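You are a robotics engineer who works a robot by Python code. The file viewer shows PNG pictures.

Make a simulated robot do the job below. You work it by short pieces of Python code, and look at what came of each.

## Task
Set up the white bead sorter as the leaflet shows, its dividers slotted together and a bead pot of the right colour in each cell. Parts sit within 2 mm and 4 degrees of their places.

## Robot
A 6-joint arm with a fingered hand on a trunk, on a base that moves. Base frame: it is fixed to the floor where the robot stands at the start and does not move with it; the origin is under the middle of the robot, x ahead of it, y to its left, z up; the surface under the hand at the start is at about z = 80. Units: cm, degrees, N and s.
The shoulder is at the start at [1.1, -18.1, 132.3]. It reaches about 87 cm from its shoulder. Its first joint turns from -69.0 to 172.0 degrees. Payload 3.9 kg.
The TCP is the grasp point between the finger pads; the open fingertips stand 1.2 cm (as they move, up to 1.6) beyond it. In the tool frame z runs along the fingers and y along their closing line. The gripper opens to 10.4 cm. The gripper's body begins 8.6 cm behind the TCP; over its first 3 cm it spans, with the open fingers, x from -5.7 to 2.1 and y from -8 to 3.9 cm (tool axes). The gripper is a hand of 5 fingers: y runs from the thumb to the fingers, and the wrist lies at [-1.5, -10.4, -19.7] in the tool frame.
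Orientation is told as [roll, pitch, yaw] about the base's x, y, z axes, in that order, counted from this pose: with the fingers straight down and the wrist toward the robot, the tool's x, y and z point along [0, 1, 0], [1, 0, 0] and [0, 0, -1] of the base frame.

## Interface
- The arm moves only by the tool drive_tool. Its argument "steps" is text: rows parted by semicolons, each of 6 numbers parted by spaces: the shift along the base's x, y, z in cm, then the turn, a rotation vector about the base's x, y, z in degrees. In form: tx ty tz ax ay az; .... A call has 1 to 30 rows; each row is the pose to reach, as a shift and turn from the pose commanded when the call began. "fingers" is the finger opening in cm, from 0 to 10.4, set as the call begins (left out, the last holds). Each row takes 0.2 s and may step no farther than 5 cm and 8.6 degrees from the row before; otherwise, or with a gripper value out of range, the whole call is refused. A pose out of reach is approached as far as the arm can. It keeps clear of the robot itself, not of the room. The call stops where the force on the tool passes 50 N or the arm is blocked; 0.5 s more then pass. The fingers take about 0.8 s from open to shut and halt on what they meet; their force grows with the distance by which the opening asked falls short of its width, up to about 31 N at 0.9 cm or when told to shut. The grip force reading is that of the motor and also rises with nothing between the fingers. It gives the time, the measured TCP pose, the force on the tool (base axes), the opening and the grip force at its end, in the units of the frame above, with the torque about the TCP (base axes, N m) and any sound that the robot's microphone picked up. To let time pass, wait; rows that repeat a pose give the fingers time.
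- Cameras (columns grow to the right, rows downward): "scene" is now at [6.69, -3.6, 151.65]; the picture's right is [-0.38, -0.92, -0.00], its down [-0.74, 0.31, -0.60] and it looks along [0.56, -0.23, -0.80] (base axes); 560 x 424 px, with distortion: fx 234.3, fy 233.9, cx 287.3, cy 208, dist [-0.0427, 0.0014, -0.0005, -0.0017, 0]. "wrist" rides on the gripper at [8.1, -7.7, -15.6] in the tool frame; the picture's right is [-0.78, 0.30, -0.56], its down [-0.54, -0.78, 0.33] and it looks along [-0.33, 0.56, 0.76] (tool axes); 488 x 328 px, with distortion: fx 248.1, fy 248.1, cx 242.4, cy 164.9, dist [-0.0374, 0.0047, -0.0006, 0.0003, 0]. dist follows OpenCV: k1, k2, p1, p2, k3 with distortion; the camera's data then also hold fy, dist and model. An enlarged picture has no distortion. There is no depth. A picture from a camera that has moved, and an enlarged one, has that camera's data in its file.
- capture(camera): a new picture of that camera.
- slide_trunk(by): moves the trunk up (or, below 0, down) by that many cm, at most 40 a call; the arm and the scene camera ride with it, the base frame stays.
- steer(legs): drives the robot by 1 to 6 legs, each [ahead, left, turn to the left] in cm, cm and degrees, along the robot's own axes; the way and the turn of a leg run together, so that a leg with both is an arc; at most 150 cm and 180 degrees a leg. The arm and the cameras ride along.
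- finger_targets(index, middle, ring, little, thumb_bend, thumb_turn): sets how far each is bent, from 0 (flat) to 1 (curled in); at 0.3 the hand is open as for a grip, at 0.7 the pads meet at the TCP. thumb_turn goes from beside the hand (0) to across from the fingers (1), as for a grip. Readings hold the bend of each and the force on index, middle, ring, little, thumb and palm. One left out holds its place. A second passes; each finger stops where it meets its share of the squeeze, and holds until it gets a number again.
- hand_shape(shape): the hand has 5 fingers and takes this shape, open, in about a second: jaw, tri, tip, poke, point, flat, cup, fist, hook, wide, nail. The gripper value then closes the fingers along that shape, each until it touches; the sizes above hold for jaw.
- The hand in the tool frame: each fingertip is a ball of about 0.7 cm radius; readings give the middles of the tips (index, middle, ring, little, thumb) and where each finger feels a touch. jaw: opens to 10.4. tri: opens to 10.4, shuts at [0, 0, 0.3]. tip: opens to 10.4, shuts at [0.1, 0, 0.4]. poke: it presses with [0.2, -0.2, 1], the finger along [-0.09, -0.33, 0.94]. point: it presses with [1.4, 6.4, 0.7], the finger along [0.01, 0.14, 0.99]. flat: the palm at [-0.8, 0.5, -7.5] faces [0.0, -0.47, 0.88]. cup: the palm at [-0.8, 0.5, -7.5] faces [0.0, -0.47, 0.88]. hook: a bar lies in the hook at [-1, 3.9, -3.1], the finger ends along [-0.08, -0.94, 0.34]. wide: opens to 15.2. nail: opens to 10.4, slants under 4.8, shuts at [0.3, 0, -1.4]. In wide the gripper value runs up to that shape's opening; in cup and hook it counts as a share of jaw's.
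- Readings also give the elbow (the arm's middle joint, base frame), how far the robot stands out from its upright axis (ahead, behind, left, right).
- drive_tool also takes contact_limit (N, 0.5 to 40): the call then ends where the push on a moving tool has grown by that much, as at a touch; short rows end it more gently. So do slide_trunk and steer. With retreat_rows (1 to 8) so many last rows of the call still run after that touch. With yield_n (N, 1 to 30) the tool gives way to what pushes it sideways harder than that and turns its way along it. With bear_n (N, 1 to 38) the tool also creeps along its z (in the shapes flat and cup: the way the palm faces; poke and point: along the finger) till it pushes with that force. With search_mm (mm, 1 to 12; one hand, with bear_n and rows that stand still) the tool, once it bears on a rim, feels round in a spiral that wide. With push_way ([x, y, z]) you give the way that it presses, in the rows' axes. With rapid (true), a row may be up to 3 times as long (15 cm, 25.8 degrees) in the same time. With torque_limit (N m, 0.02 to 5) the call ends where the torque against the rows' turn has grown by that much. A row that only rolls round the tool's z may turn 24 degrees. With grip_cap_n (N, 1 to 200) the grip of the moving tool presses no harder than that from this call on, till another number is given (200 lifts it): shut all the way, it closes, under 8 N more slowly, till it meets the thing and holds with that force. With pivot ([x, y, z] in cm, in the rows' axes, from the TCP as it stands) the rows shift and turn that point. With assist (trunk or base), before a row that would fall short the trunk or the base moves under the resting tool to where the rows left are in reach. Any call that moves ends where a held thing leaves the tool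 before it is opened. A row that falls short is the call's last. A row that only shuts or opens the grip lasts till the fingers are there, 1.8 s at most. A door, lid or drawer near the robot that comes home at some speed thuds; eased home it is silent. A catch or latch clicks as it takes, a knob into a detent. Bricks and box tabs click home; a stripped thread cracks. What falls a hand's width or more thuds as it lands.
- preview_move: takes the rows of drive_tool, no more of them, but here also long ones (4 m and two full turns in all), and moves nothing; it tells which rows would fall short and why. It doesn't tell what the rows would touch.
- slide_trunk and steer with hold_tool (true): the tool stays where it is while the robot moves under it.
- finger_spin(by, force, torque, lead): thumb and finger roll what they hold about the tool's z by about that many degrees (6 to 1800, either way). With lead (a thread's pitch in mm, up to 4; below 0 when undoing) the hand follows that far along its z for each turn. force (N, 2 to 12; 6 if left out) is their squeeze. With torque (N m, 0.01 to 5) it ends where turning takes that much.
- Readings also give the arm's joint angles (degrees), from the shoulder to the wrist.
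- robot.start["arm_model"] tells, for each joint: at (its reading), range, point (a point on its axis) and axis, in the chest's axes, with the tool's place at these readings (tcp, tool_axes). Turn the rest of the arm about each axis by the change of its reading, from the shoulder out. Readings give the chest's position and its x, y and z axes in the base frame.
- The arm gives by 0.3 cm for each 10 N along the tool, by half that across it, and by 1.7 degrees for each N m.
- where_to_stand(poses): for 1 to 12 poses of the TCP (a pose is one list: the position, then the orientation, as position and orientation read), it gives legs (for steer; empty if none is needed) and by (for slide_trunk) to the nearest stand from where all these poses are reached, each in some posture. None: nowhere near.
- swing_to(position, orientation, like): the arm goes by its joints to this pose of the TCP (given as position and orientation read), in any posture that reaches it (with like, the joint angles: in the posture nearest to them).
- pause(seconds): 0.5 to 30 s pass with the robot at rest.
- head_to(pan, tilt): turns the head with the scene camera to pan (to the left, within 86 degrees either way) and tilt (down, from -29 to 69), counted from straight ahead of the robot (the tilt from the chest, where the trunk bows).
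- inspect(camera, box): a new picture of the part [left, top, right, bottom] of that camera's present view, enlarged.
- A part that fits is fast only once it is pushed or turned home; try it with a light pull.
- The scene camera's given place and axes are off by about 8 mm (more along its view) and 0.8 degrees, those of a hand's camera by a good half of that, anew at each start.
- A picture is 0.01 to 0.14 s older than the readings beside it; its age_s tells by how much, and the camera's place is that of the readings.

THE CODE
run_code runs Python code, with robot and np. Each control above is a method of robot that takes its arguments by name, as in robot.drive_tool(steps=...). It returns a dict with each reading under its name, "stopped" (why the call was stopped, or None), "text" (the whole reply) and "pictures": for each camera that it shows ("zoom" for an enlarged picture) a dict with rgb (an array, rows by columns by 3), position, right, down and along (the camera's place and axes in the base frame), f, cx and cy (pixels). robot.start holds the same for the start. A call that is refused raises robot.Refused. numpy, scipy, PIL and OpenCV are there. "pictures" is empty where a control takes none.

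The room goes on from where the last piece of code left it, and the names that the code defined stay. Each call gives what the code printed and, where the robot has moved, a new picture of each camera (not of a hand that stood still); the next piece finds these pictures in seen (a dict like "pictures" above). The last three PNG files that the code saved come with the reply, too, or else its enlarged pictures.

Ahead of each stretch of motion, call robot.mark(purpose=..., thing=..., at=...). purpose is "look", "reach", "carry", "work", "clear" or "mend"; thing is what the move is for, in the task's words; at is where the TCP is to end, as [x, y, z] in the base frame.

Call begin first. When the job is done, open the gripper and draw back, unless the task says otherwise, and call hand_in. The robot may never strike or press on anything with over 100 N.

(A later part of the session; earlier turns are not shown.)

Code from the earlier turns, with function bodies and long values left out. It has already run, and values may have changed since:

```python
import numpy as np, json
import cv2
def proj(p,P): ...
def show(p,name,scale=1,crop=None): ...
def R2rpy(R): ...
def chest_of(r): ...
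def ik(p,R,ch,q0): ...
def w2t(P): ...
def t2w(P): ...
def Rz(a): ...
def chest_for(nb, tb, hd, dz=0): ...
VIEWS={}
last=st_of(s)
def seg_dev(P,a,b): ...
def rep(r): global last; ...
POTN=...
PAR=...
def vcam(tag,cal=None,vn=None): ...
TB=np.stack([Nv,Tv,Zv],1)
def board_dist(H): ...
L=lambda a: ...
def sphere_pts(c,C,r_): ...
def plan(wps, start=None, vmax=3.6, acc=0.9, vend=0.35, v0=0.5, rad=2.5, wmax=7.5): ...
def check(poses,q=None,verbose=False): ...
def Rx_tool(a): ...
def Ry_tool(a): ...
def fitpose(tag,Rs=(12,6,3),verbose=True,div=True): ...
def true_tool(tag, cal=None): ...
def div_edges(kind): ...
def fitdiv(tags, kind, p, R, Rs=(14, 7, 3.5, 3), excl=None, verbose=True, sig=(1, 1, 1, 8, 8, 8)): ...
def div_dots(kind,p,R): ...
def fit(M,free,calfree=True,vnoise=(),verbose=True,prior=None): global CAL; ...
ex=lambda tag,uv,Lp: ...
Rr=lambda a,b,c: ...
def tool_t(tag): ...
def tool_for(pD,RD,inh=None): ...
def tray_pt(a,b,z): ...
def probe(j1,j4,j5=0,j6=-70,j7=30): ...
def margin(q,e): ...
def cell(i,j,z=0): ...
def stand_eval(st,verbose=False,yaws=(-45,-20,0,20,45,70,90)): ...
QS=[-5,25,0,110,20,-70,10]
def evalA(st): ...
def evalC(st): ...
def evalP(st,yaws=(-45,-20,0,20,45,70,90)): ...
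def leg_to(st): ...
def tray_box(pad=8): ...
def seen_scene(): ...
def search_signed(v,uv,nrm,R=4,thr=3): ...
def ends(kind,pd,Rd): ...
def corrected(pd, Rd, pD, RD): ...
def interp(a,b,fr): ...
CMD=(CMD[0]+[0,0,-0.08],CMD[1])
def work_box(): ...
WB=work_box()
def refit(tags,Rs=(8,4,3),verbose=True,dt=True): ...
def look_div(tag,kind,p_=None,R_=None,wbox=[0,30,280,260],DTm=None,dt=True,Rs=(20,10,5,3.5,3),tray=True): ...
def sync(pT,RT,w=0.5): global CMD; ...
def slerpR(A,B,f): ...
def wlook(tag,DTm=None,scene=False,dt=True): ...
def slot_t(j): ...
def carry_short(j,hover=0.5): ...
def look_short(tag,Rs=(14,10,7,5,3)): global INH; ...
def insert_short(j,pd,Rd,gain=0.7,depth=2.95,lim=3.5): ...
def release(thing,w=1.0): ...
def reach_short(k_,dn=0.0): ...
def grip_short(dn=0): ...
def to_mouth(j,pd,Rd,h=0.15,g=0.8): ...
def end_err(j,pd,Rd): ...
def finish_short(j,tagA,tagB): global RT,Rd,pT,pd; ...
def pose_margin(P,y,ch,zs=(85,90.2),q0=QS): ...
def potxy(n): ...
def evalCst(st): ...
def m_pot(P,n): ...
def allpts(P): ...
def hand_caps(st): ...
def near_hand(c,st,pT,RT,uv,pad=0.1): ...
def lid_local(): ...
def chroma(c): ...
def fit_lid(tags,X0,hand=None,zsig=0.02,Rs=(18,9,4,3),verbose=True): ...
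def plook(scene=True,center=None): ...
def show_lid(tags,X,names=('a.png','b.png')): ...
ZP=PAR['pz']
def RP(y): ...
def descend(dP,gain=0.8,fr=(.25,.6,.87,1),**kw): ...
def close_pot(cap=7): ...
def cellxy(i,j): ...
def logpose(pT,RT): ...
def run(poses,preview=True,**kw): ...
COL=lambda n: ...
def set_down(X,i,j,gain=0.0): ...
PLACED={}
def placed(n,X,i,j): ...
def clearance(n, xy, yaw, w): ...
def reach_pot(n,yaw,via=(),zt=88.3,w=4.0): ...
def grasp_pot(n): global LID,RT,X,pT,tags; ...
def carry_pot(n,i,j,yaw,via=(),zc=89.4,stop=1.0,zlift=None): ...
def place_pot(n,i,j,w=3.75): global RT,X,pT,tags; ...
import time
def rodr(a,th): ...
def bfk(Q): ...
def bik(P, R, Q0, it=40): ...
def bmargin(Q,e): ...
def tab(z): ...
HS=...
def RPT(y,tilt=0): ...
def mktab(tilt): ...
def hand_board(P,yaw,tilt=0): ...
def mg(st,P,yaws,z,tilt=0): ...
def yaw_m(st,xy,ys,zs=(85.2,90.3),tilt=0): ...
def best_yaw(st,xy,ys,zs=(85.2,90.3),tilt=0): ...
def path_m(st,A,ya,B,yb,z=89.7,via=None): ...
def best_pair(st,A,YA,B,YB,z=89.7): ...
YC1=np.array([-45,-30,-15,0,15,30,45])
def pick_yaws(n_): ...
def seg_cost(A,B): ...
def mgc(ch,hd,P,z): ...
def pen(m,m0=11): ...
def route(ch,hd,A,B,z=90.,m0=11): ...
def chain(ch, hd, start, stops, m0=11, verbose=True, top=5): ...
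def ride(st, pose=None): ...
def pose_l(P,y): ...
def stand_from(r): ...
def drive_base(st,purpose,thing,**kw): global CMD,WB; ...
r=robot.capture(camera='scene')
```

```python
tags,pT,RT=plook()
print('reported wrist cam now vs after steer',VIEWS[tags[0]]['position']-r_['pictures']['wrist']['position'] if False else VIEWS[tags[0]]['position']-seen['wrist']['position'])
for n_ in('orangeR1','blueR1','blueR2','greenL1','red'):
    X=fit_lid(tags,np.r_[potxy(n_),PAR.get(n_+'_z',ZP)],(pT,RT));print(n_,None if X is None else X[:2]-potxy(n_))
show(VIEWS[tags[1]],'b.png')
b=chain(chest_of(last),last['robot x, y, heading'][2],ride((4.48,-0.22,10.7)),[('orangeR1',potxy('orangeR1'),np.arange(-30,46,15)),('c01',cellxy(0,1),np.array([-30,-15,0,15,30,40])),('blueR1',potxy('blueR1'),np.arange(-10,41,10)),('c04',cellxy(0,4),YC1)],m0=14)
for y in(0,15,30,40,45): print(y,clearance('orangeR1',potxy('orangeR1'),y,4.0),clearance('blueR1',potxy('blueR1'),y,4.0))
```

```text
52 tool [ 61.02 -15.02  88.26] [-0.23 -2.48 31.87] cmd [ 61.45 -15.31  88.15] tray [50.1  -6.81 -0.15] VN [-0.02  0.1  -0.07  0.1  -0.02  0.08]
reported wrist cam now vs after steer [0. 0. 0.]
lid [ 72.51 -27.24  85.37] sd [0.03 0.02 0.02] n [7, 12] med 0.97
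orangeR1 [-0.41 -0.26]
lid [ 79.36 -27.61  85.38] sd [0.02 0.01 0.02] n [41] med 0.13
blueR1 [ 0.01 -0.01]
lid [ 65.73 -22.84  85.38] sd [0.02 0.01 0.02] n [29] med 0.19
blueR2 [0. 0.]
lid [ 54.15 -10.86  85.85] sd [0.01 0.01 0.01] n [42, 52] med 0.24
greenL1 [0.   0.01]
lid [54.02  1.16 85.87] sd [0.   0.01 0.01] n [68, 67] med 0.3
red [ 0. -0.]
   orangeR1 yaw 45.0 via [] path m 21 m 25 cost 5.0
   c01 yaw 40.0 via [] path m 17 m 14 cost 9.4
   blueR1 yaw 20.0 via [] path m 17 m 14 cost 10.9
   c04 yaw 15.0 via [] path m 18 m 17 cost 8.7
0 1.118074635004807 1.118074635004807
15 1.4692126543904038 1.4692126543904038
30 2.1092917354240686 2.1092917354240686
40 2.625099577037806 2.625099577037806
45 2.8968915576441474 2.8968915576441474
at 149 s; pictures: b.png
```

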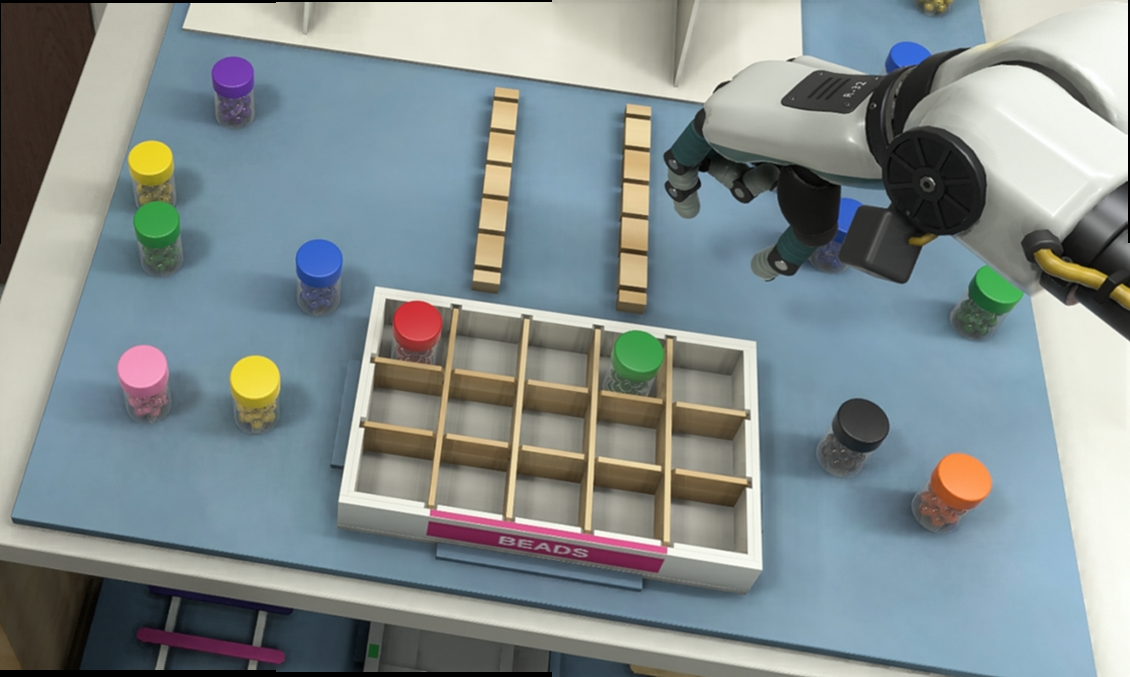

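```python
CMD=(np.array(last['position'])+0.5*Rz(7.4)@np.array([0.21,-0.04,-0.05]),CMD[1])
r=reach_pot('orangeR1',45)
tags,pT,RT=plook();X=fit_lid(tags,np.r_[potxy('orangeR1'),ZP],(pT,RT));print('lid in tool',RT.T@(X-pT),'tool-cmd',pT-w2t(CMD[0]),'meas-cmd',w2t(np.array(last['position'])-CMD[0]))
show_lid(tags,X)
```

```text
clearance 2.9
ik worst 0.0 min [-11.27  48.91   0.    55.76  62.74 -55.92 -49.58] max [ 18.06  55.8    0.   101.63  76.43 -46.76 -15.57] maxstep 7.455133292375052
10 margins 24
stopped None | t 151.6 | tcp(table) [ 73.09 -27.27  85.28] rpy [0.1, -2.4, 24.4] | F [-0.28 -0.11  0.1 ] T [-0.02, 0.02, 0.01] | w 3.88 gf 0.1 | ff [0.1, 0.0, 0.0, 0.0, 0.0, 0.0] | q [16.1, 49.6, 0.0, 58.6, 75.1, -55.0, -47.4]
53 tool [ 73.   -27.19  85.25] [ 0.08 -2.35 24.44] cmd [ 73.   -26.94  85.31] tray [50.09 -6.81 -0.17] VN [-0.   -0.13 -0.11 -0.02 -0.    0.04]
lid [ 72.92 -26.98  85.38] sd [0.01 0.   0.01] n [63, 70] med 0.3
lid in tool [ 0.21  0.09 -0.12] tool-cmd [ 0.   -0.24 -0.05] meas-cmd [ 0.09 -0.33 -0.03]
at 152 s; pictures: scene, wrist, a.png, b.png
```

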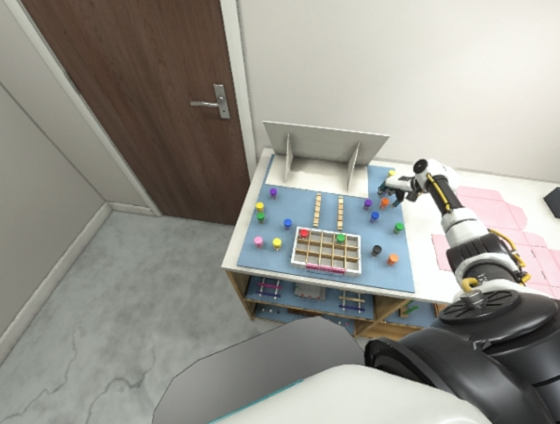

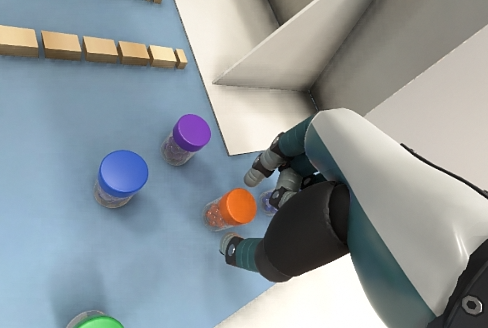

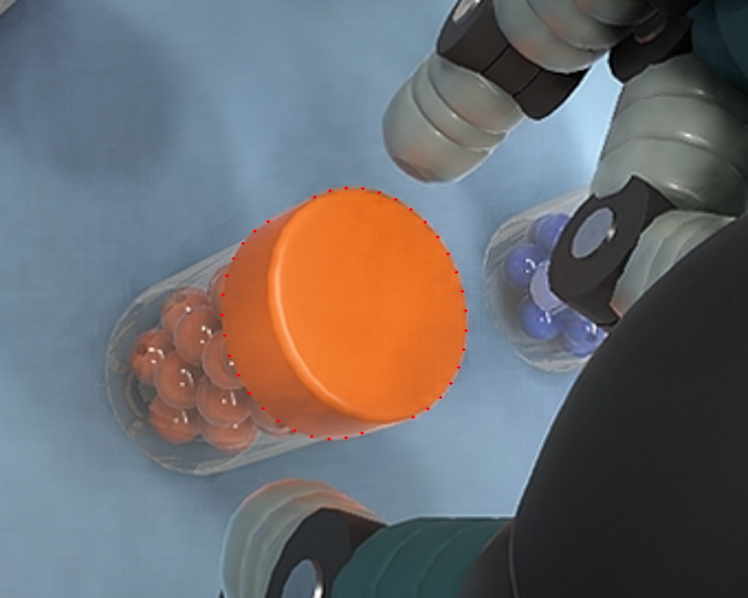

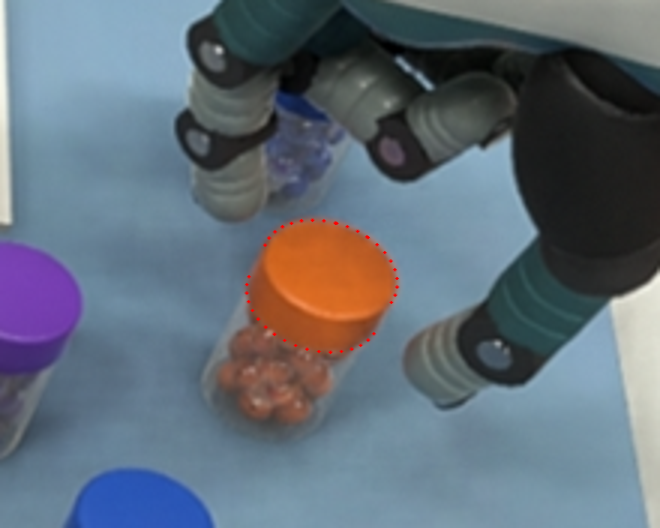

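```python
CMD=(CMD[0]+t2w([0.04,-0.12,0]),CMD[1])
grasp_pot('orangeR1')
r=carry_pot('orangeR1',0,1,40,zc=90.2)
```

```text
54 tool [ 73.   -27.19  85.25] [ 0.08 -2.35 24.44] cmd [ 73.04 -27.06  85.31] tray [50.09 -6.81 -0.17] VN [-0.   -0.13 -0.11 -0.02  0.    0.04]
lid [ 72.92 -26.98  85.38] sd [0.01 0.   0.01] n [63, 70] med 0.31
lid in tool [ 0.21  0.09 -0.12]
stopped None | t 153.2 | tcp(table) [ 73.08 -27.27  85.27] rpy [0.1, -2.4, 24.4] | F [-0.1  -0.57 -0.2 ] T [-0.02, -0.02, 0.01] | w 2.13 gf 7.6 | ff [7.2, 0.0, 0.1, 0.0, 7.3, 0.1] | q [16.2, 49.6, 0.0, 58.6, 75.1, -55.0, -47.4]
[[-0.02, 1.59, 0.45], [-0.86, -0.3, -5.22], [-2.48, -0.73, -5.98], [-3.59, -0.67, -6.57], [-0.04, -2.03, 0.27]] [[0.13, 1.08, 0.45], None, None, None, [0.19, -1.52, 0.33]]
55 tool [ 73.   -27.2   85.25] [ 0.13 -2.36 24.39] cmd [ 73.04 -27.06  85.31] tray [50.09 -6.81 -0.17] VN [-0.01 -0.12 -0.12 -0.02 -0.    0.05]
lid [ 72.68 -27.1   85.43] sd [0.01 0.01 0.02] n [37, 52] med 0.33
held lid in tool [ 0.29 -0.15 -0.19] moved [-0.23 -0.12  0.06]
clearance 0.93
ik worst 0.0 min [ -9.36  17.26   0.    59.25  18.72 -71.35 -46.87] max [ 16.04  57.56   0.   120.14  76.95 -48.04   5.86] maxstep 9.68499696854687
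17 margins 15 pot clearance 1.17
stopped None | t 157.8 | tcp(table) [54.41 -3.09 86.58] rpy [0.1, -2.4, 19.5] | F [-0.68  0.39 -0.1 ] T [-0.02, -0.04, 0.02] | w 2.12 gf 7.3 | ff [7.1, 0.0, 0.1, 0.0, 7.2, 0.0] | q [-7.6, 17.3, 0.0, 114.9, 18.8, -66.6, -1.6]
at 158 s; pictures: scene, wrist, 1142_zoom.png, 1143_zoom.png, 1144_zoom.png
```

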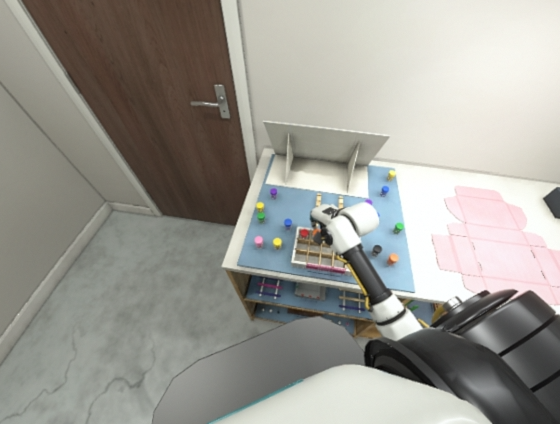

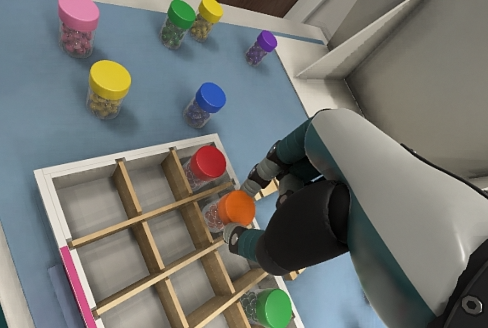

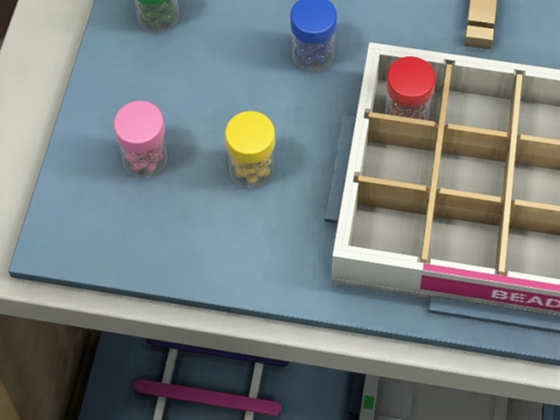

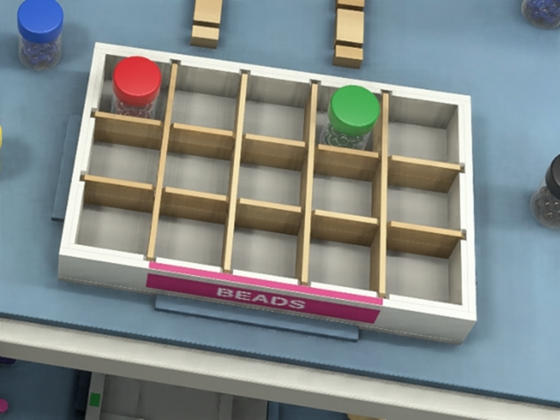

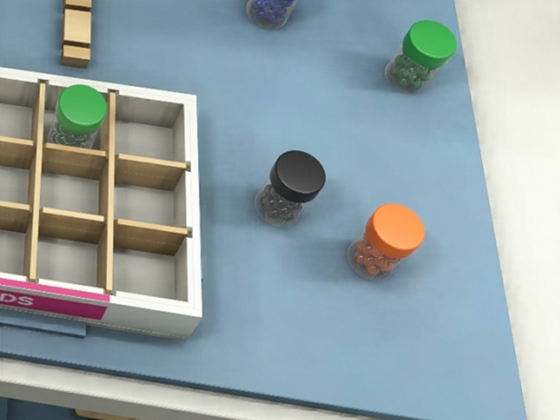

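```python
ok=place_pot('orangeR1',0,1)
```

```text
56 tool [54.35 -3.11 86.65] [ 0.11 -2.39 19.51] cmd [54.4  -2.93 86.75] tray [50.1  -6.81 -0.17] VN [-0.08  0.05 -0.04  0.04  0.05 -0.04]
lid [54.   -2.98 86.91] sd [0.02 0.01 0.03] n [33, 16] med 0.27
lid in tool [ 0.32 -0.17 -0.26] err [-0.11 -0.16]
stopped None | t 158.7 | tcp(table) [54.57 -3.02 85.64] rpy [0.0, -2.4, 19.5] | F [0.71 0.37 0.9 ] T [0.04, 0.06, 0.05] | w 2.12 gf 7.1 | ff [7.5, 0.0, 0.0, 0.0, 7.4, 0.0] | q [-7.4, 16.5, 0.0, 113.1, 18.4, -65.2, -2.6]
[[0.12, 1.07, 0.41], None, None, None, [0.05, -1.36, 0.36]]
57 tool [54.45 -2.98 85.7 ] [ 0.03 -2.41 19.52] cmd [54.48 -2.82 85.64] tray [50.1  -6.8  -0.18] VN [ 0.04  0.03 -0.15  0.02  0.03  0.03]
lid [54.12 -2.86 85.95] sd [0.02 0.01 0.03] n [32, 16] med 0.21
held err [ 0.01 -0.04] z 85.95
stopped None | t 160.7 | tcp(table) [54.53 -2.89 88.15] rpy [0.0, -2.4, 19.5] | F [-0.85 -0.    0.2 ] T [0.02, 0.0, -0.03] | w 3.87 gf 0.1 | ff [0.0, 0.0, 0.0, 0.1, 0.1, 0.0] | q [-6.9, 17.9, 0.0, 116.9, 19.0, -69.1, -0.6]
58 tool [54.42 -2.98 88.13] [ 0.01 -2.41 19.52] cmd [54.48 -2.82 88.14] tray [50.1  -6.81 -0.16] VN [-0.02  0.09 -0.11 -0.02  0.1  -0.  ]
lid [54.16 -2.85 85.92] sd [0.02 0.   0.03] n [65] med 0.35
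FREE err [ 0.04 -0.03]
at 161 s; pictures: scene, wrist, a.png, b.png
```

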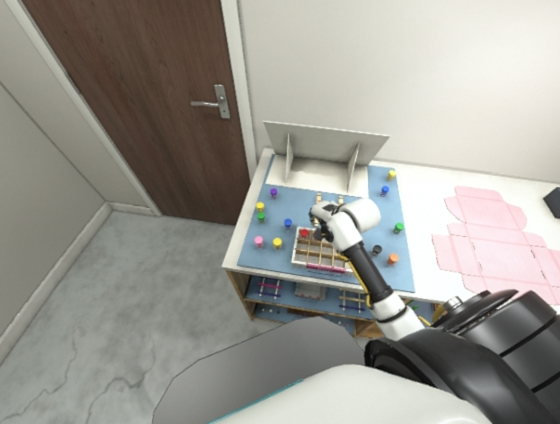

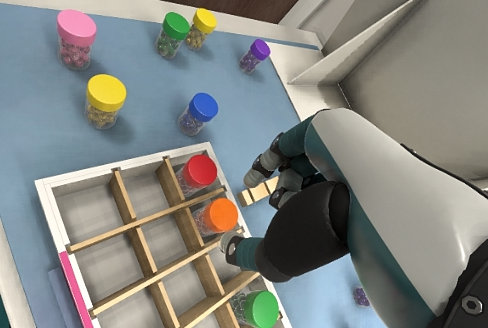

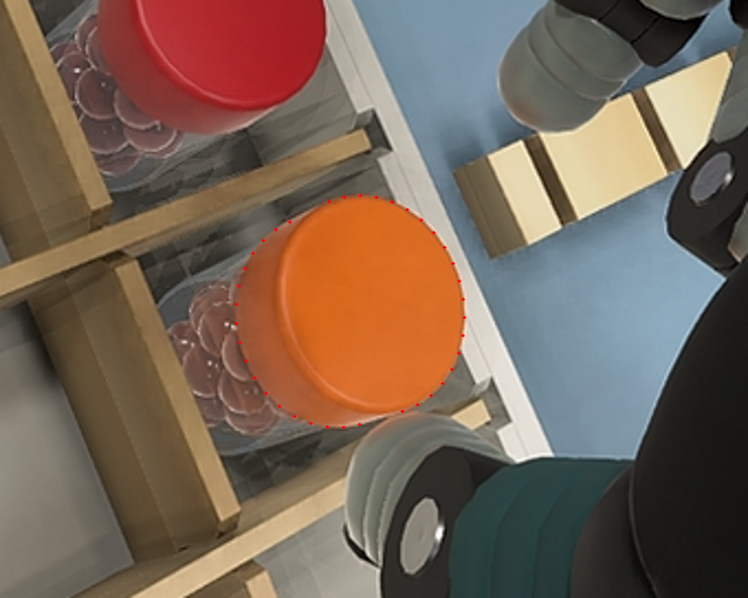

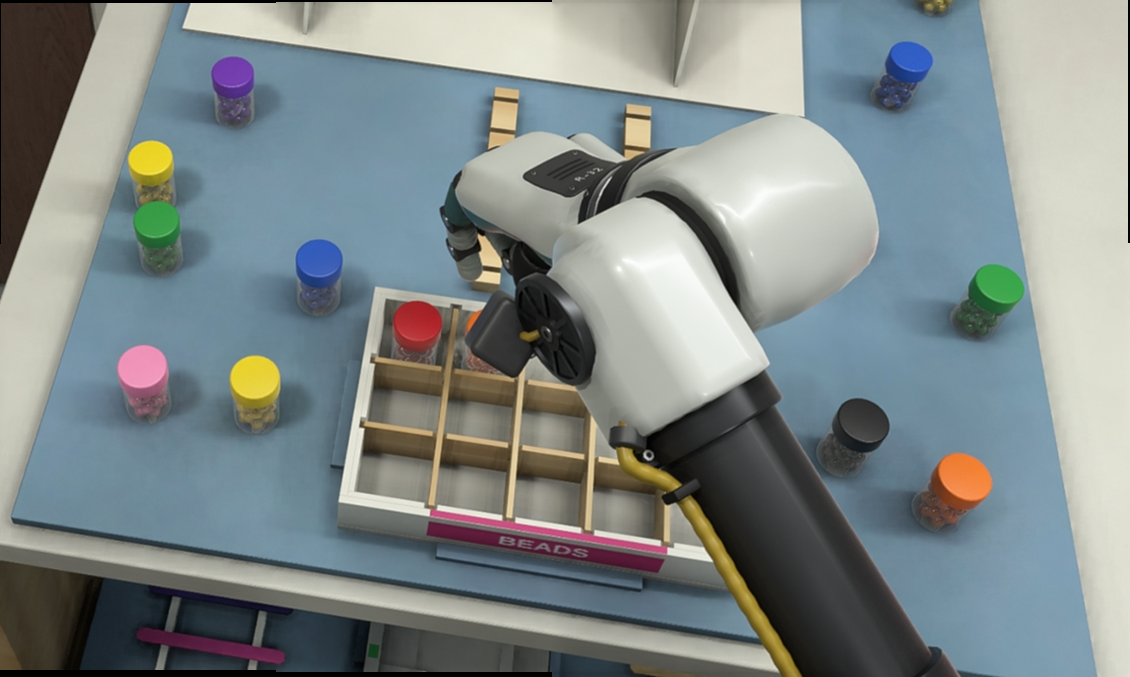

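```python
CMD=(CMD[0]+t2w([0.01,-0.08,0]),CMD[1])
def board_ok(poses):
    return min((board_dist(w2t(p)+HS[:,:3]@(TB.T@R).T)-HS[:,3]).min() for p,R in poses)
_run1=run
def run(poses,preview=True,**kw):
    b=board_ok(poses)
    if b<6: print('board clearance',round(b,1))
    assert b>1.8
    return _run1(poses,preview,**kw)
r=reach_pot('blueR1',12)
grasp_pot('blueR1')
show_lid(tags,fit_lid(tags,X,(pT,RT),zsig=0.05))
```

```text
clearance 5.55
ik worst 0.0 min [ -7.06  20.73   0.    45.36  20.69 -67.35 -11.41] max [ 29.21  43.75   0.   115.75  41.81 -43.82  11.61] maxstep 7.635930533621405
15 margins 18
board clearance 4.6
stopped None | t 164.7 | tcp(table) [ 79.43 -27.65  85.31] rpy [-0.2, -2.3, -8.6] | F [-0.05  0.41 -0.3 ] T [-0.02, 0.0, 0.0] | w 3.87 gf 0.1 | ff [0.0, 0.1, 0.0, 0.1, 0.1, 0.0] | q [27.3, 40.2, 0.0, 48.6, 40.6, -44.6, -8.8]
59 tool [ 79.35 -27.53  85.2 ] [-0.09 -2.25 -8.54] cmd [ 79.44 -27.57  85.31] tray [50.09 -6.81 -0.17] VN [-0.07  0.02 -0.18  0.   -0.03 -0.04]
lid [ 79.36 -27.61  85.37] sd [0.01 0.01 0.01] n [70, 42] med 0.18
lid in tool [-0.08 -0.   -0.17]
stopped None | t 166.2 | tcp(table) [ 79.5  -27.56  85.18] rpy [-0.2, -2.3, -8.5] | F [-0.05 -0.44  0.2 ] T [0.02, -0.01, 0.02] | w 2.38 gf 7.2 | ff [6.5, 0.0, 0.0, 0.0, 6.5, 0.0] | q [27.1, 40.3, 0.0, 49.0, 40.6, -44.7, -8.7]
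[[-0.01, 1.65, 0.49], [-0.77, -0.41, -5.23], [-2.57, -0.71, -6.02], [-3.52, -0.77, -6.75], [-0.03, -1.99, 0.24]] [[0.01, 1.22, 0.44], None, None, None, [0.01, -1.39, 0.27]]
60 tool [ 79.32 -27.55  85.24] [-0.09 -2.23 -8.56] cmd [ 79.44 -27.57  85.31] tray [50.09 -6.8  -0.17] VN [-0.07  0.03 -0.16 -0.03 -0.04 -0.  ]
lid [ 79.22 -27.64  85.44] sd [0.02 0.01 0.03] n [30, 25] med 0.28
held lid in tool [-0.07 -0.11 -0.21] moved [-0.14 -0.03  0.07]
lid [ 79.22 -27.64  85.44] sd [0.02 0.01 0.03] n [30, 25] med 0.28
at 166 s; pictures: scene, wrist, a.png, b.png
```

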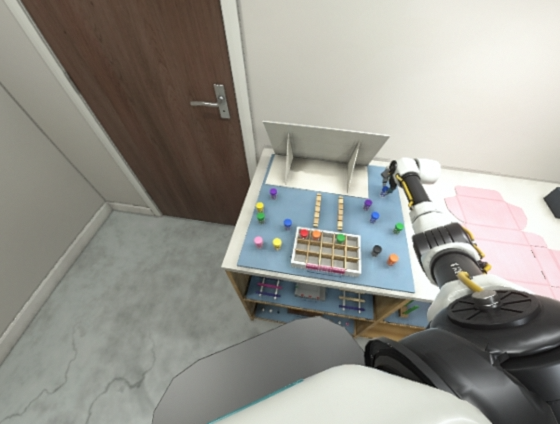

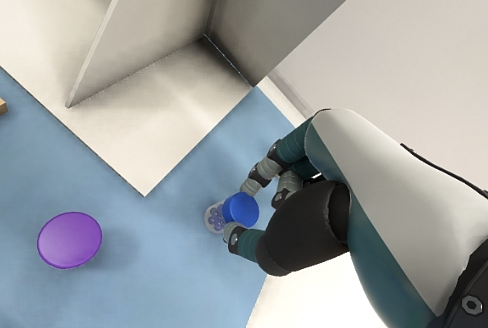

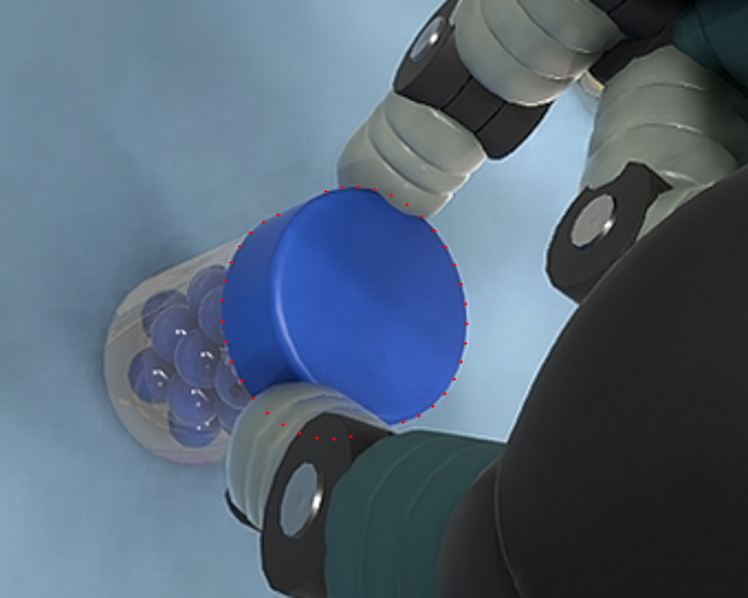

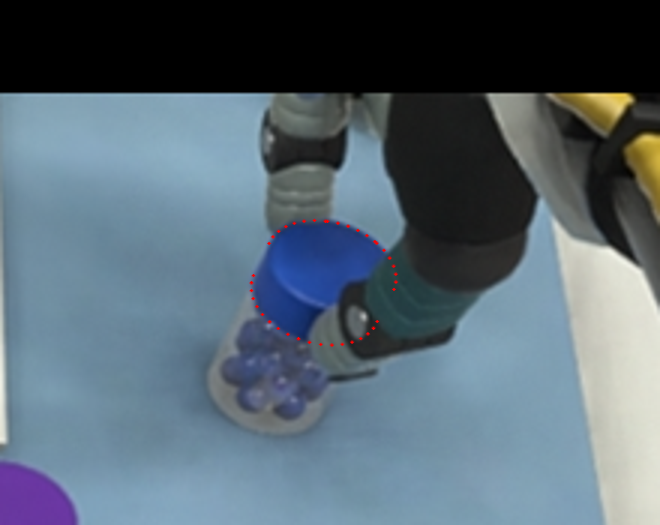

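```python
r=carry_pot('blueR1',0,4,8,zc=90.2)
ok=place_pot('blueR1',0,4)
```

```text
clearance 2.19
ik worst 0.0 min [-23.38  31.49   0.    48.54   2.69 -64.59  -9.16] max [ 27.71  50.81   0.   122.71  41.26 -45.07  50.65] maxstep 12.210290710239335
16 margins 18 pot clearance 1.2
board clearance 4.1
stopped None | t 170.5 | tcp(table) [ 54.19 -14.71  86.55] rpy [0.0, -2.2, -12.4] | F [-0.22 -0.83 -1.  ] T [-0.02, 0.01, 0.01] | w 2.05 gf 7.1 | ff [6.0, 0.1, 0.1, 0.1, 6.0, 0.0] | q [-22.1, 31.3, 0.0, 117.8, 2.9, -61.5, 43.2]
61 tool [ 54.2  -14.76  86.61] [  0.03  -2.34 -12.36] cmd [ 54.21 -14.7   86.73] tray [50.09 -6.81 -0.15] VN [ 0.03 -0.08  0.05  0.04  0.07 -0.02]
lid [ 54.07 -14.92  86.77] sd [0.03 0.02 0.04] n [21, 11] med 0.18
lid in tool [-0.14 -0.14 -0.16] err [-0.  -0.1]
stopped None | t 171.9 | tcp(table) [ 54.34 -14.7   85.75] rpy [0.0, -2.3, -12.4] | F [0.21 0.29 2.2 ] T [0.0, 0.04, -0.01] | w 2.05 gf 7.2 | ff [6.3, 0.1, 0.0, 0.0, 6.4, 0.0] | q [-21.8, 29.9, 0.0, 116.3, 2.2, -60.1, 42.2]
[[-0.03, 1.19, 0.4], None, None, None, [-0.16, -1.48, 0.29]]
62 tool [ 54.2  -14.73  85.74] [  0.06  -2.37 -12.35] cmd [ 54.21 -14.62  85.76] tray [50.09 -6.81 -0.13] VN [ 0.04 -0.05 -0.07  0.07  0.04 -0.  ]
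lid [ 54.07 -14.9   85.92] sd [0.03 0.02 0.04] n [18, 6] med 0.23
held err [ 0.   -0.09] z 85.92
stopped None | t 173.9 | tcp(table) [ 54.18 -14.76  88.03] rpy [0.0, -2.3, -12.4] | F [ 0.02  0.22 -0.3 ] T [-0.03, 0.0, -0.01] | w 3.78 gf 0.1 | ff [0.0, 0.0, 0.1, 0.0, 0.1, 0.0] | q [-22.6, 33.3, 0.0, 120.4, 3.8, -63.6, 44.7]
63 tool [ 54.12 -14.71  88.09] [  0.01  -2.38 -12.37] cmd [ 54.21 -14.62  88.26] tray [50.09 -6.8  -0.15] VN [ 0.05  0.   -0.05  0.05  0.01 -0.  ]
lid [ 54.07 -14.97  85.89] sd [0.02 0.01 0.03] n [43, 29] med 0.16
FREE err [-0.   -0.15]
at 174 s; pictures: scene, wrist, a.png, b.png
```

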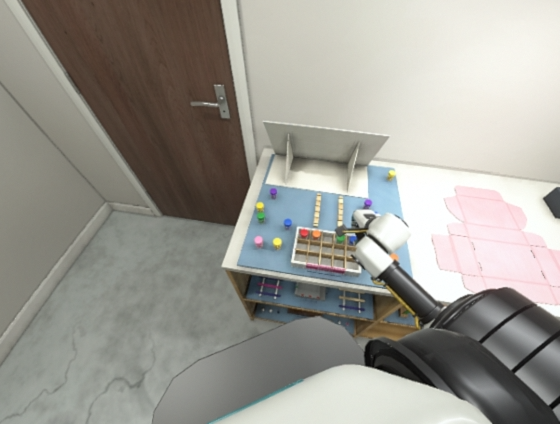

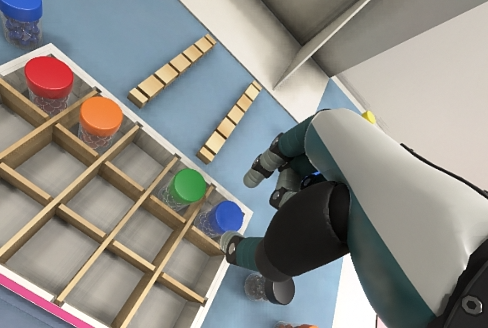

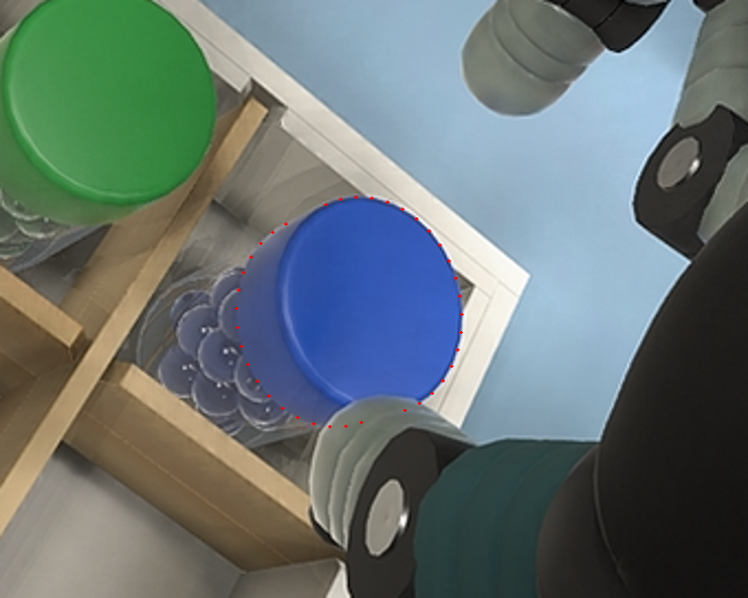

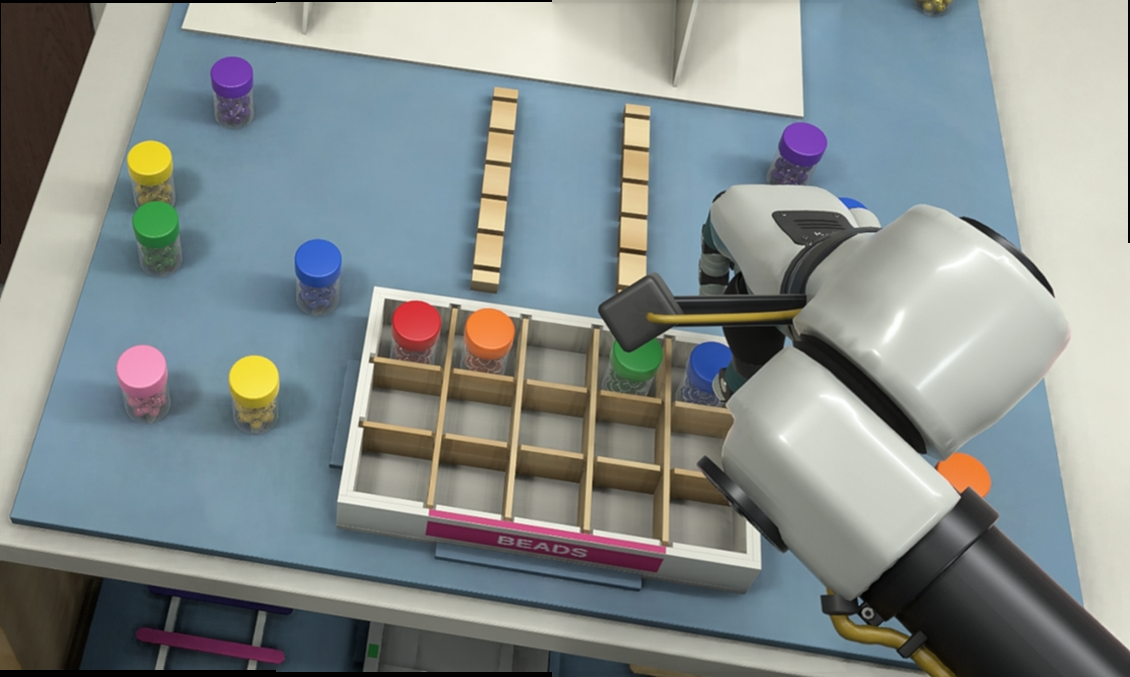

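```python
def free_yaws(xy,others,w,ys,need=0.5):
    out=[]
    for y in ys:
        d_=np.array([np.cos(np.radians(y)),np.sin(np.radians(y))]);best=9
        for o in others:
            for sg in(1,-1):
                best=min(best,seg_dev(np.array(o)[None],xy+sg*d_*(w/2+0.75),xy+sg*d_*(w/2+1.2))[0]-1.33-0.85)
        if best>need: out.append(y)
    return np.array(out,float)
def make_stops(seq):
    pos={m:potxy(m) for m in POTN};st=[]
    for n_,(i,j) in seq:
        oth=[v for k,v in pos.items() if k!=n_]
        if n_!='yellowR':
            ys=[y for y in free_yaws(pos[n_],oth,4.0,np.arange(-90,136,15.)) if min(hand_board(np.r_[pos[n_],z],y) for z in(85.2,90.6))>3]
            st.append((n_,pos[n_],ys))
        st.append((f'c{i}{j}',cellxy(i,j),free_yaws(cellxy(i,j),oth,3.7,np.arange(-90,136,15.),0.4)));pos[n_]=cellxy(i,j)
    return st
R1=[('orangeR2',(1,0)),('yellowL2',(1,1)),('greenR',(1,2)),('blueR2',(1,3)),('purpleR',(1,4))]
R2=[('yellowL1',(2,0)),('greenL2',(2,1)),('blueL',(2,2)),('purpleL',(2,3)),('pink',(2,4))]
STOPS=make_stops([('yellowR',(0,2))]+R1+R2)
for s in STOPS: print(s[0],[int(y) for y in s[2]])
t0=time.time();out=[]
for nb in(-5,-3,-1,1,3):
  for tb in(2,6,10,14):
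    for hd in(-3,0,3,6,9,12):
        st=(nb,tb,hd,0)
        if min(yaw_m(st,s[1],s[2]).max() for s in STOPS)<5: continue
        b=chain(chest_for(*st),hd,(65,-20,15),STOPS,verbose=False,top=3);out.append((b[0],st,min(min(h[3],h[4]) for h in b[2]),b))
out.sort(key=lambda o:o[0]);print(time.time()-t0,len(out))
for o in out[:12]: print(round(o[0],1),o[1],o[2])
b=chain(chest_for(*out[0][1]),out[0][1][2],(65,-20,15),STOPS)
```

```text
c02 [-45, -30, -15, 0, 15, 30, 45, 135]
orangeR2 [-90, -75, -60, -45, -30, -15, 0, 15, 30, 90, 105, 120, 135]
c10 [-90, -75, -60, -45, 45, 60, 75, 90, 105, 120, 135]
yellowL2 [-90, -75, -60, -45, -30, -15, 0, 15, 30, 45, 60, 75, 90, 105, 120, 135]
c11 [-45, 135]
greenR [-90, -75, -60, -45, -30, -15, 0, 15, 30, 45, 60, 75, 90, 105, 120, 135]
c12 [-45, 45, 135]
blueR2 [-90, -75, -60, -45, -30, -15, 0, 15, 30, 45, 60, 75, 90, 105]
c13 [-45, 45, 135]
purpleR [-60, -45, -30, -15, 0, 15, 30, 45, 60, 75, 90]
c14 [-45, 45, 135]
yellowL1 [-90, -75, -60, -45, -30, 60, 75, 90, 105]
c20 [-90, -75, -60, -45, 45, 60, 75, 90, 105, 120, 135]
greenL2 [-90, -75, -60, -45, -30, -15, 0, 15, 30, 45, 60, 75, 90, 105, 120, 135]
c21 [-45, 45, 135]
blueL [-90, -75, -60, -45, -30, -15, 0, 15, 30, 45, 60, 75, 90, 105, 120, 135]
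c22 [-45, 45, 135]
purpleL [-75, -60, -45, -30, -15, 0, 15, 30, 45, 60]
c23 [-45, 45, 135]
pink [-90, -75, -60, -45, -30, -15, 0, 15, 30, 45, 60, 75, 90, 105, 120, 135]
c24 [-45, 45, 135]
0.8988678455352783 0
Traceback (most recent call last):
  File "code118", line 32, in <module>
    b=chain(chest_for(*out[0][1]),out[0][1][2],(65,-20,15),STOPS)
                       ~~~^^^
IndexError: list index out of range
at 174 s; pictures: none, as the robot has not moved
```

```python
def make_stops(seq):
    pos={m:potxy(m) for m in POTN};st=[]
    for n_,(i,j) in seq:
        oth=[v for k,v in pos.items() if k!=n_]
        if n_!='yellowR':
            ys=[y for y in free_yaws(pos[n_],oth,4.0,np.arange(-90,136,15.)) if min(hand_board(np.r_[pos[n_],z],y) for z in(85.2,90.6))>3]
            st.append((n_,pos[n_],ys))
        st.append((f'c{i}{j}',cellxy(i,j),free_yaws(cellxy(i,j),oth,3.7,np.arange(-90,136,15.),0.3)));pos[n_]=cellxy(i,j)
    return st
STOPS=make_stops([('yellowR',(0,2))]+R1+R2)
t0=time.time();out=[]
for nb in(-7,-5,-3,-1,1,3):
  for tb in(2,5,8,11,14):
    for hd in(-3,0,3,6,9,12):
        st=(nb,tb,hd,0)
        if min(yaw_m(st,s[1],s[2]).max() for s in STOPS)<3: continue
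        b=chain(chest_for(*st),hd,(65,-20,15),STOPS,verbose=False,top=3);out.append((b[0],st,min(min(h[3],h[4]) for h in b[2]),b))
out.sort(key=lambda o:o[0]);print(time.time()-t0,len(out))
for o in out[:12]: print(round(o[0],1),o[1],o[2])
b=chain(chest_for(*out[0][1]),out[0][1][2],(65,-20,15),STOPS)
```

```text
4.552048206329346 35
168.6 (-1, 11, 0, 0) 9
169.7 (-1, 14, -3, 0) 10
169.9 (-1, 2, 9, 0) 8
175.4 (-1, 14, 0, 0) 10
175.5 (-1, 5, 9, 0) 7
175.5 (-1, 8, 3, 0) 8
175.8 (1, 11, -3, 0) 5
175.9 (-1, 11, -3, 0) 4
176.9 (-1, 2, 12, 0) 6
177.2 (1, 2, 9, 0) 7
178.9 (3, 2, 9, 0) 6
179.2 (-1, 5, 6, 0) 8
   c02 yaw 45.0 via [] path m 30 m 30 cost 5.4
   orangeR2 yaw 90.0 via [] path m 16 m 16 cost 6.9
   c10 yaw 75.0 via [] path m 16 m 27 cost 8.8
   yellowL2 yaw 75.0 via [] path m 16 m 15 cost 2.5
   c11 yaw 45.0 via [] path m 16 m 27 cost 4.2
   greenR yaw 30.0 via [] path m 23 m 18 cost 9.4
   c12 yaw 45.0 via [] path m 22 m 27 cost 8.3
   blueR2 yaw 30.0 via [] path m 28 m 28 cost 6.9
   c13 yaw 45.0 via [] path m 25 m 24 cost 6.1
   purpleR yaw 0.0 via [] path m 25 m 25 cost 7.5
   c14 yaw 45.0 via [] path m 12 m 11 cost 7.1
   yellowL1 yaw 60.0 via [] path m 12 m 14 cost 10.9
   c20 yaw 75.0 via [] path m 14 m 27 cost 7.4
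   greenL2 yaw 75.0 via [] path m 15 m 15 cost 6.2
   c21 yaw 45.0 via [] path m 15 m 20 cost 7.3
   blueL yaw 45.0 via [] path m 17 m 16 cost 4.7
   c22 yaw 45.0 via [] path m 17 m 20 cost 5.5
   purpleL yaw 15.0 via [] path m 13 m 10 cost 10.2
   c23 yaw 45.0 via [] path m 12 m 9 cost 11.0
   pink yaw 90.0 via [] path m 10 m 9 cost 8.4
   c24 yaw -45.0 via [] path m 10 m 14 cost 18.4
at 174 s; pictures: none, as the robot has not moved
```

```python
def exact_m(st,P,y,q0=QS):
    ch=chest_for(*st);ch=(ch[0]+Rz(st[2])@np.array([-0.25,0.1,0]),ch[1]);q,e=ik(t2w(P),RP(y),ch,q0);return round(float(margin(q,e)),1),np.round(q).astype(int).tolist()
yR=potxy('yellowR')
for st in[(6,-16,18),(6,-18,20),(6,-20,22),(6,-15,17),(6,-22,24)]:
    rd=ride(st);print(st,'hand rides to',rd)
    for dz in(0,-8,-10,-12,-14):
        s=st+(dz,);print('   dz',dz,'hold',exact_m(s,np.r_[rd[:2],88.2],rd[2])[0],'mid',exact_m(s,[72,-28,88.2],20)[0],'pick',[exact_m(s,np.r_[yR,z],y)[0] for y in(20,25) for z in(85.2,88.6)])
for y in(20,22,25,28): print(y,[round(float(hand_board(np.r_[yR,z],y)),1) for z in(85.2,87,89,91,94)])
X=fit_lid([ 'W59'],np.r_[yR,ZP],None);print(X,yR)
```

```text
(6, -16, 18) hand rides to [ 57.15 -23.96  15.3 ]
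   dz 0 hold 20.8 mid 35.0 pick [-22.1, -21.0, -22.4, -21.4]
   dz -8 hold 8.9 mid 20.6 pick [13.4, 25.1, -20.2, 20.3]
   dz -10 hold -20.5 mid 15.5 pick [21.4, 29.1, 15.1, 25.3]
   dz -12 hold -21.1 mid 8.6 pick [26.4, 32.2, 22.0, 28.8]
   dz -14 hold -21.7 mid -20.2 pick [30.1, 34.6, 26.5, 31.5]
(6, -18, 20) hand rides to [ 57.4  -24.17  17.3 ]
   dz 0 hold 20.8 mid 34.8 pick [-21.6, -20.5, -22.0, -20.9]
   dz -8 hold 8.9 mid 19.7 pick [21.5, 30.0, 15.8, 26.7]
   dz -10 hold -20.5 mid 14.0 pick [27.0, 33.5, 23.1, 30.6]
   dz -12 hold -21.1 mid 4.8 pick [31.2, 36.2, 27.9, 33.6]
   dz -14 hold -21.7 mid -20.5 pick [34.4, 35.4, 31.6, 34.9]
(6, -20, 22) hand rides to [ 57.58 -24.37  19.3 ]
   dz 0 hold 20.8 mid 34.8 pick [-21.2, -20.1, -21.5, -20.5]
   dz -8 hold 8.9 mid 19.0 pick [26.5, 33.8, 22.9, 31.2]
   dz -10 hold -20.5 mid 12.7 pick [31.2, 36.0, 28.3, 34.6]
   dz -12 hold -21.1 mid -20.1 pick [34.9, 35.0, 32.3, 34.3]
   dz -14 hold -21.7 mid -20.7 pick [35.7, 34.1, 35.0, 33.5]
(6, -15, 17) hand rides to [ 57.01 -23.85  14.3 ]
   dz 0 hold 20.8 mid 35.1 pick [-22.3, -21.2, -22.7, -21.6]
   dz -8 hold 8.9 mid 21.1 pick [2.5, 21.9, -20.4, 15.7]
   dz -10 hold -20.5 mid 16.3 pick [17.5, 26.5, 5.9, 21.9]
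   dz -12 hold -21.1 mid 10.1 pick [23.5, 29.8, 17.9, 25.9]
   dz -14 hold -21.7 mid -20.1 pick [27.6, 32.4, 23.2, 28.9]
(6, -22, 24) hand rides to [ 57.7  -24.57  21.3 ]
   dz 0 hold 20.8 mid 34.8 pick [-20.8, 13.6, -21.2, -20.1]
   dz -8 hold 8.9 mid 18.4 pick [30.3, 36.0, 27.5, 34.8]
   dz -10 hold -20.5 mid 11.5 pick [34.5, 34.8, 32.1, 34.1]
   dz -12 hold -21.1 mid -20.2 pick [35.6, 33.7, 34.9, 33.0]
   dz -14 hold -21.7 mid -20.8 pick [34.5, 32.8, 33.8, 32.1]
20 [4.6, 3.9, 3.1, 2.4, 2.8]
22 [4.9, 4.2, 3.5, 2.9, 3.2]
25 [5.5, 4.8, 4.0, 3.5, 3.8]
28 [5.5, 5.3, 4.6, 4.1, 4.4]
no lid edges
None [ 88.92 -31.24]
at 174 s; pictures: none, as the robot has not moved
```

```python
def drive_base(st,purpose,thing,**kw):
    global CMD,WB
    x,y,h=last['robot x, y, heading'];relR=Rz(-h)@CMD[1];off=Rz(-h)@(CMD[0]-np.array(last['position']));rel=Rz(-h)@(CMD[0]-[x,y,0])
    end=CMD[0] if kw.get('hold_tool') else Rz(st[2])@rel+t2w([st[0],st[1],0])
    robot.mark(purpose=purpose,thing=thing,at=L(end))
    r=robot.steer(legs=[leg_to(st)],**kw);rep(r)
    x,y,h=last['robot x, y, heading'];print('base',w2t([x,y,0])[:2],h,'chest',last['chest position'])
    if not kw.get('hold_tool'): CMD=(np.array(last['position'])+Rz(h)@off,Rz(h)@relR)
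    print('CMD-measured',CMD[0]-last['position'],R2rpy(CMD[1]),last['orientation'])
    WB=work_box();return r
print(leg_to((6,-20,22)))
r=drive_base((6,-20,22),'reach','yellow bead pot')
assert r['stopped'] is None
p_b=np.array(last['position'])
robot.mark(purpose='reach',thing='yellow bead pot',at=L(CMD[0]))
r=robot.slide_trunk(by=-7,hold_tool=True);rep(r);print(last['chest position'],last['chest axes'],last['stands out'],np.array(last['position'])-p_b,last['robot x, y, heading'])
```

```text
[-10.673470230084645, -16.71376634938934, 11.3]
stopped None | t 176.2 | tcp(table) [ 57.64 -24.13  88.1 ] rpy [0.0, -2.3, -1.0] | F [-0.83  0.22 -0.4 ] T [-0.02, 0.0, -0.02] | w 3.78 gf 0.0 | ff [0.0, 0.0, 0.0, 0.1, 0.0, 0.0] | q [-22.4, 33.1, 0.0, 120.5, 3.8, -63.8, 44.5]
base [  6.22 -20.26] 22.2 chest [-3.65, -22.33, 132.1]
CMD-measured [0.05 0.13 0.23] [ 0.   -2.5  -1.09] [0.0, -2.3, -1.0]
stopped None | t 177.8 | tcp(table) [ 57.83 -24.26  88.17] rpy [0.1, -2.3, -1.0] | F [ 0.67 -0.07 -0.3 ] T [-0.01, 0.02, -0.01] | w 3.78 gf 0.1 | ff [0.0, 0.1, 0.0, 0.0, 0.0, 0.1] | q [-29.3, 57.1, 0.0, 132.6, 10.6, -67.3, 66.0]
[-3.07, -22.09, 125.08] [[0.9271, 0.3736, -0.0294], [-0.3737, 0.9276, 0.0038], [0.0287, 0.0075, 0.9996]] [39.9, 29.9, 28.4, 54.4] [ 0.13 -0.19  0.07] [-1.3, -21.15, 22.1]
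at 178 s; pictures: scene, wrist
```

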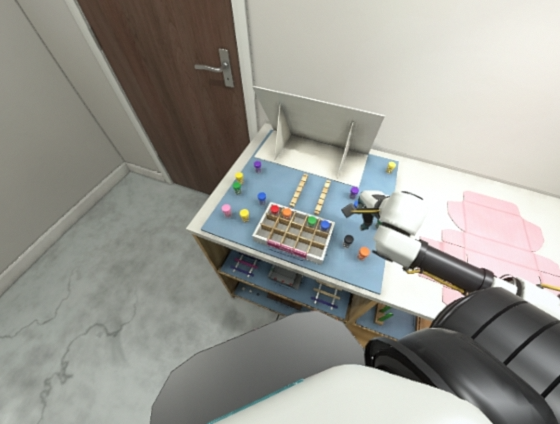

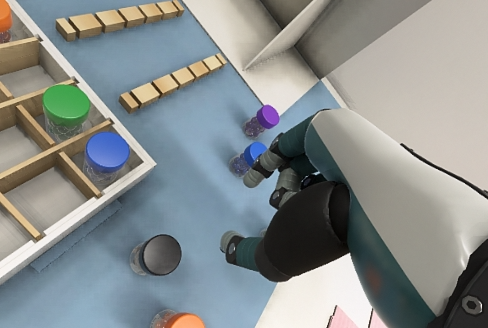

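```python
c=seen_scene();uv=proj(c,t2w([[n,t,z] for n in(42,93) for t in(-36,21) for z in(81,86)]+[[80.7,-22.5,108.2]]))
WB=[uv[:,0].min(),uv[:,1].min()-4,uv[:,0].max(),uv[:,1].max()];print(WB)
tags,pT,RT=plook()
for n_ in('yellowR','blueR1','orangeR1','red','greenL1','purpleR'):
    X=fit_lid(tags,np.r_[potxy(n_),PAR.get(n_+'_z',ZP)],(pT,RT));print(n_,None if X is None else X[:2]-potxy(n_), X[:2]-cellxy(*PLACED[n_]) if n_ in PLACED else '')
v=VIEWS[tags[1]];im=v['rgb'].copy();cc=vcam(tags[1])
for a,b_ in[([80.7,-22.4,108.2],[95.9,-22.4,82]),([80.7,-22.4,108.2],[80.7,19.6,108.2])]:
    for u in proj(cc,t2w(np.linspace(a,b_,25))): cv2.circle(im,(int(u[0]),int(u[1])),2,(255,0,0),-1)
show(im,'a.png')
```

```text
[np.float64(197.25172935895108), np.float64(109.99054817524394), np.float64(406.6216047982327), np.float64(293.0261673016159)]
64 tool [ 57.75 -24.19  88.13] [-0.01 -2.28 -0.97] cmd [ 57.64 -23.99  88.33] tray [50.09 -6.8  -0.14] VN [-0.05  0.02 -0.13  0.05  0.06  0.01]
lid [ 88.94 -31.23  85.38] sd [0.03 0.01 0.02] n [56] med 0.12
yellowR [0.02 0.01] 
lid [ 54.09 -14.96  85.86] sd [0.01 0.   0.01] n [45, 62] med 0.26
blueR1 [0.02 0.  ] [ 0.02 -0.16]
lid [54.18 -2.86 85.86] sd [0.01 0.01 0.01] n [13, 67] med 0.3
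orangeR1 [ 0.03 -0.  ] [ 0.08 -0.05]
lid [54.02  1.17 85.86] sd [0.01 0.01 0.02] n [66] med 0.24
red [0. 0.] [-0.09 -0.02]
lid [ 54.14 -10.85  85.86] sd [0.01 0.01 0.01] n [37, 53] med 0.34
greenL1 [-0.01  0.01] [ 0.06 -0.04]
lid [ 71.23 -20.62  85.37] sd [0.02 0.   0.02] n [72, 60] med 0.22
purpleR [0.01 0.  ]
at 178 s; pictures: a.png
```

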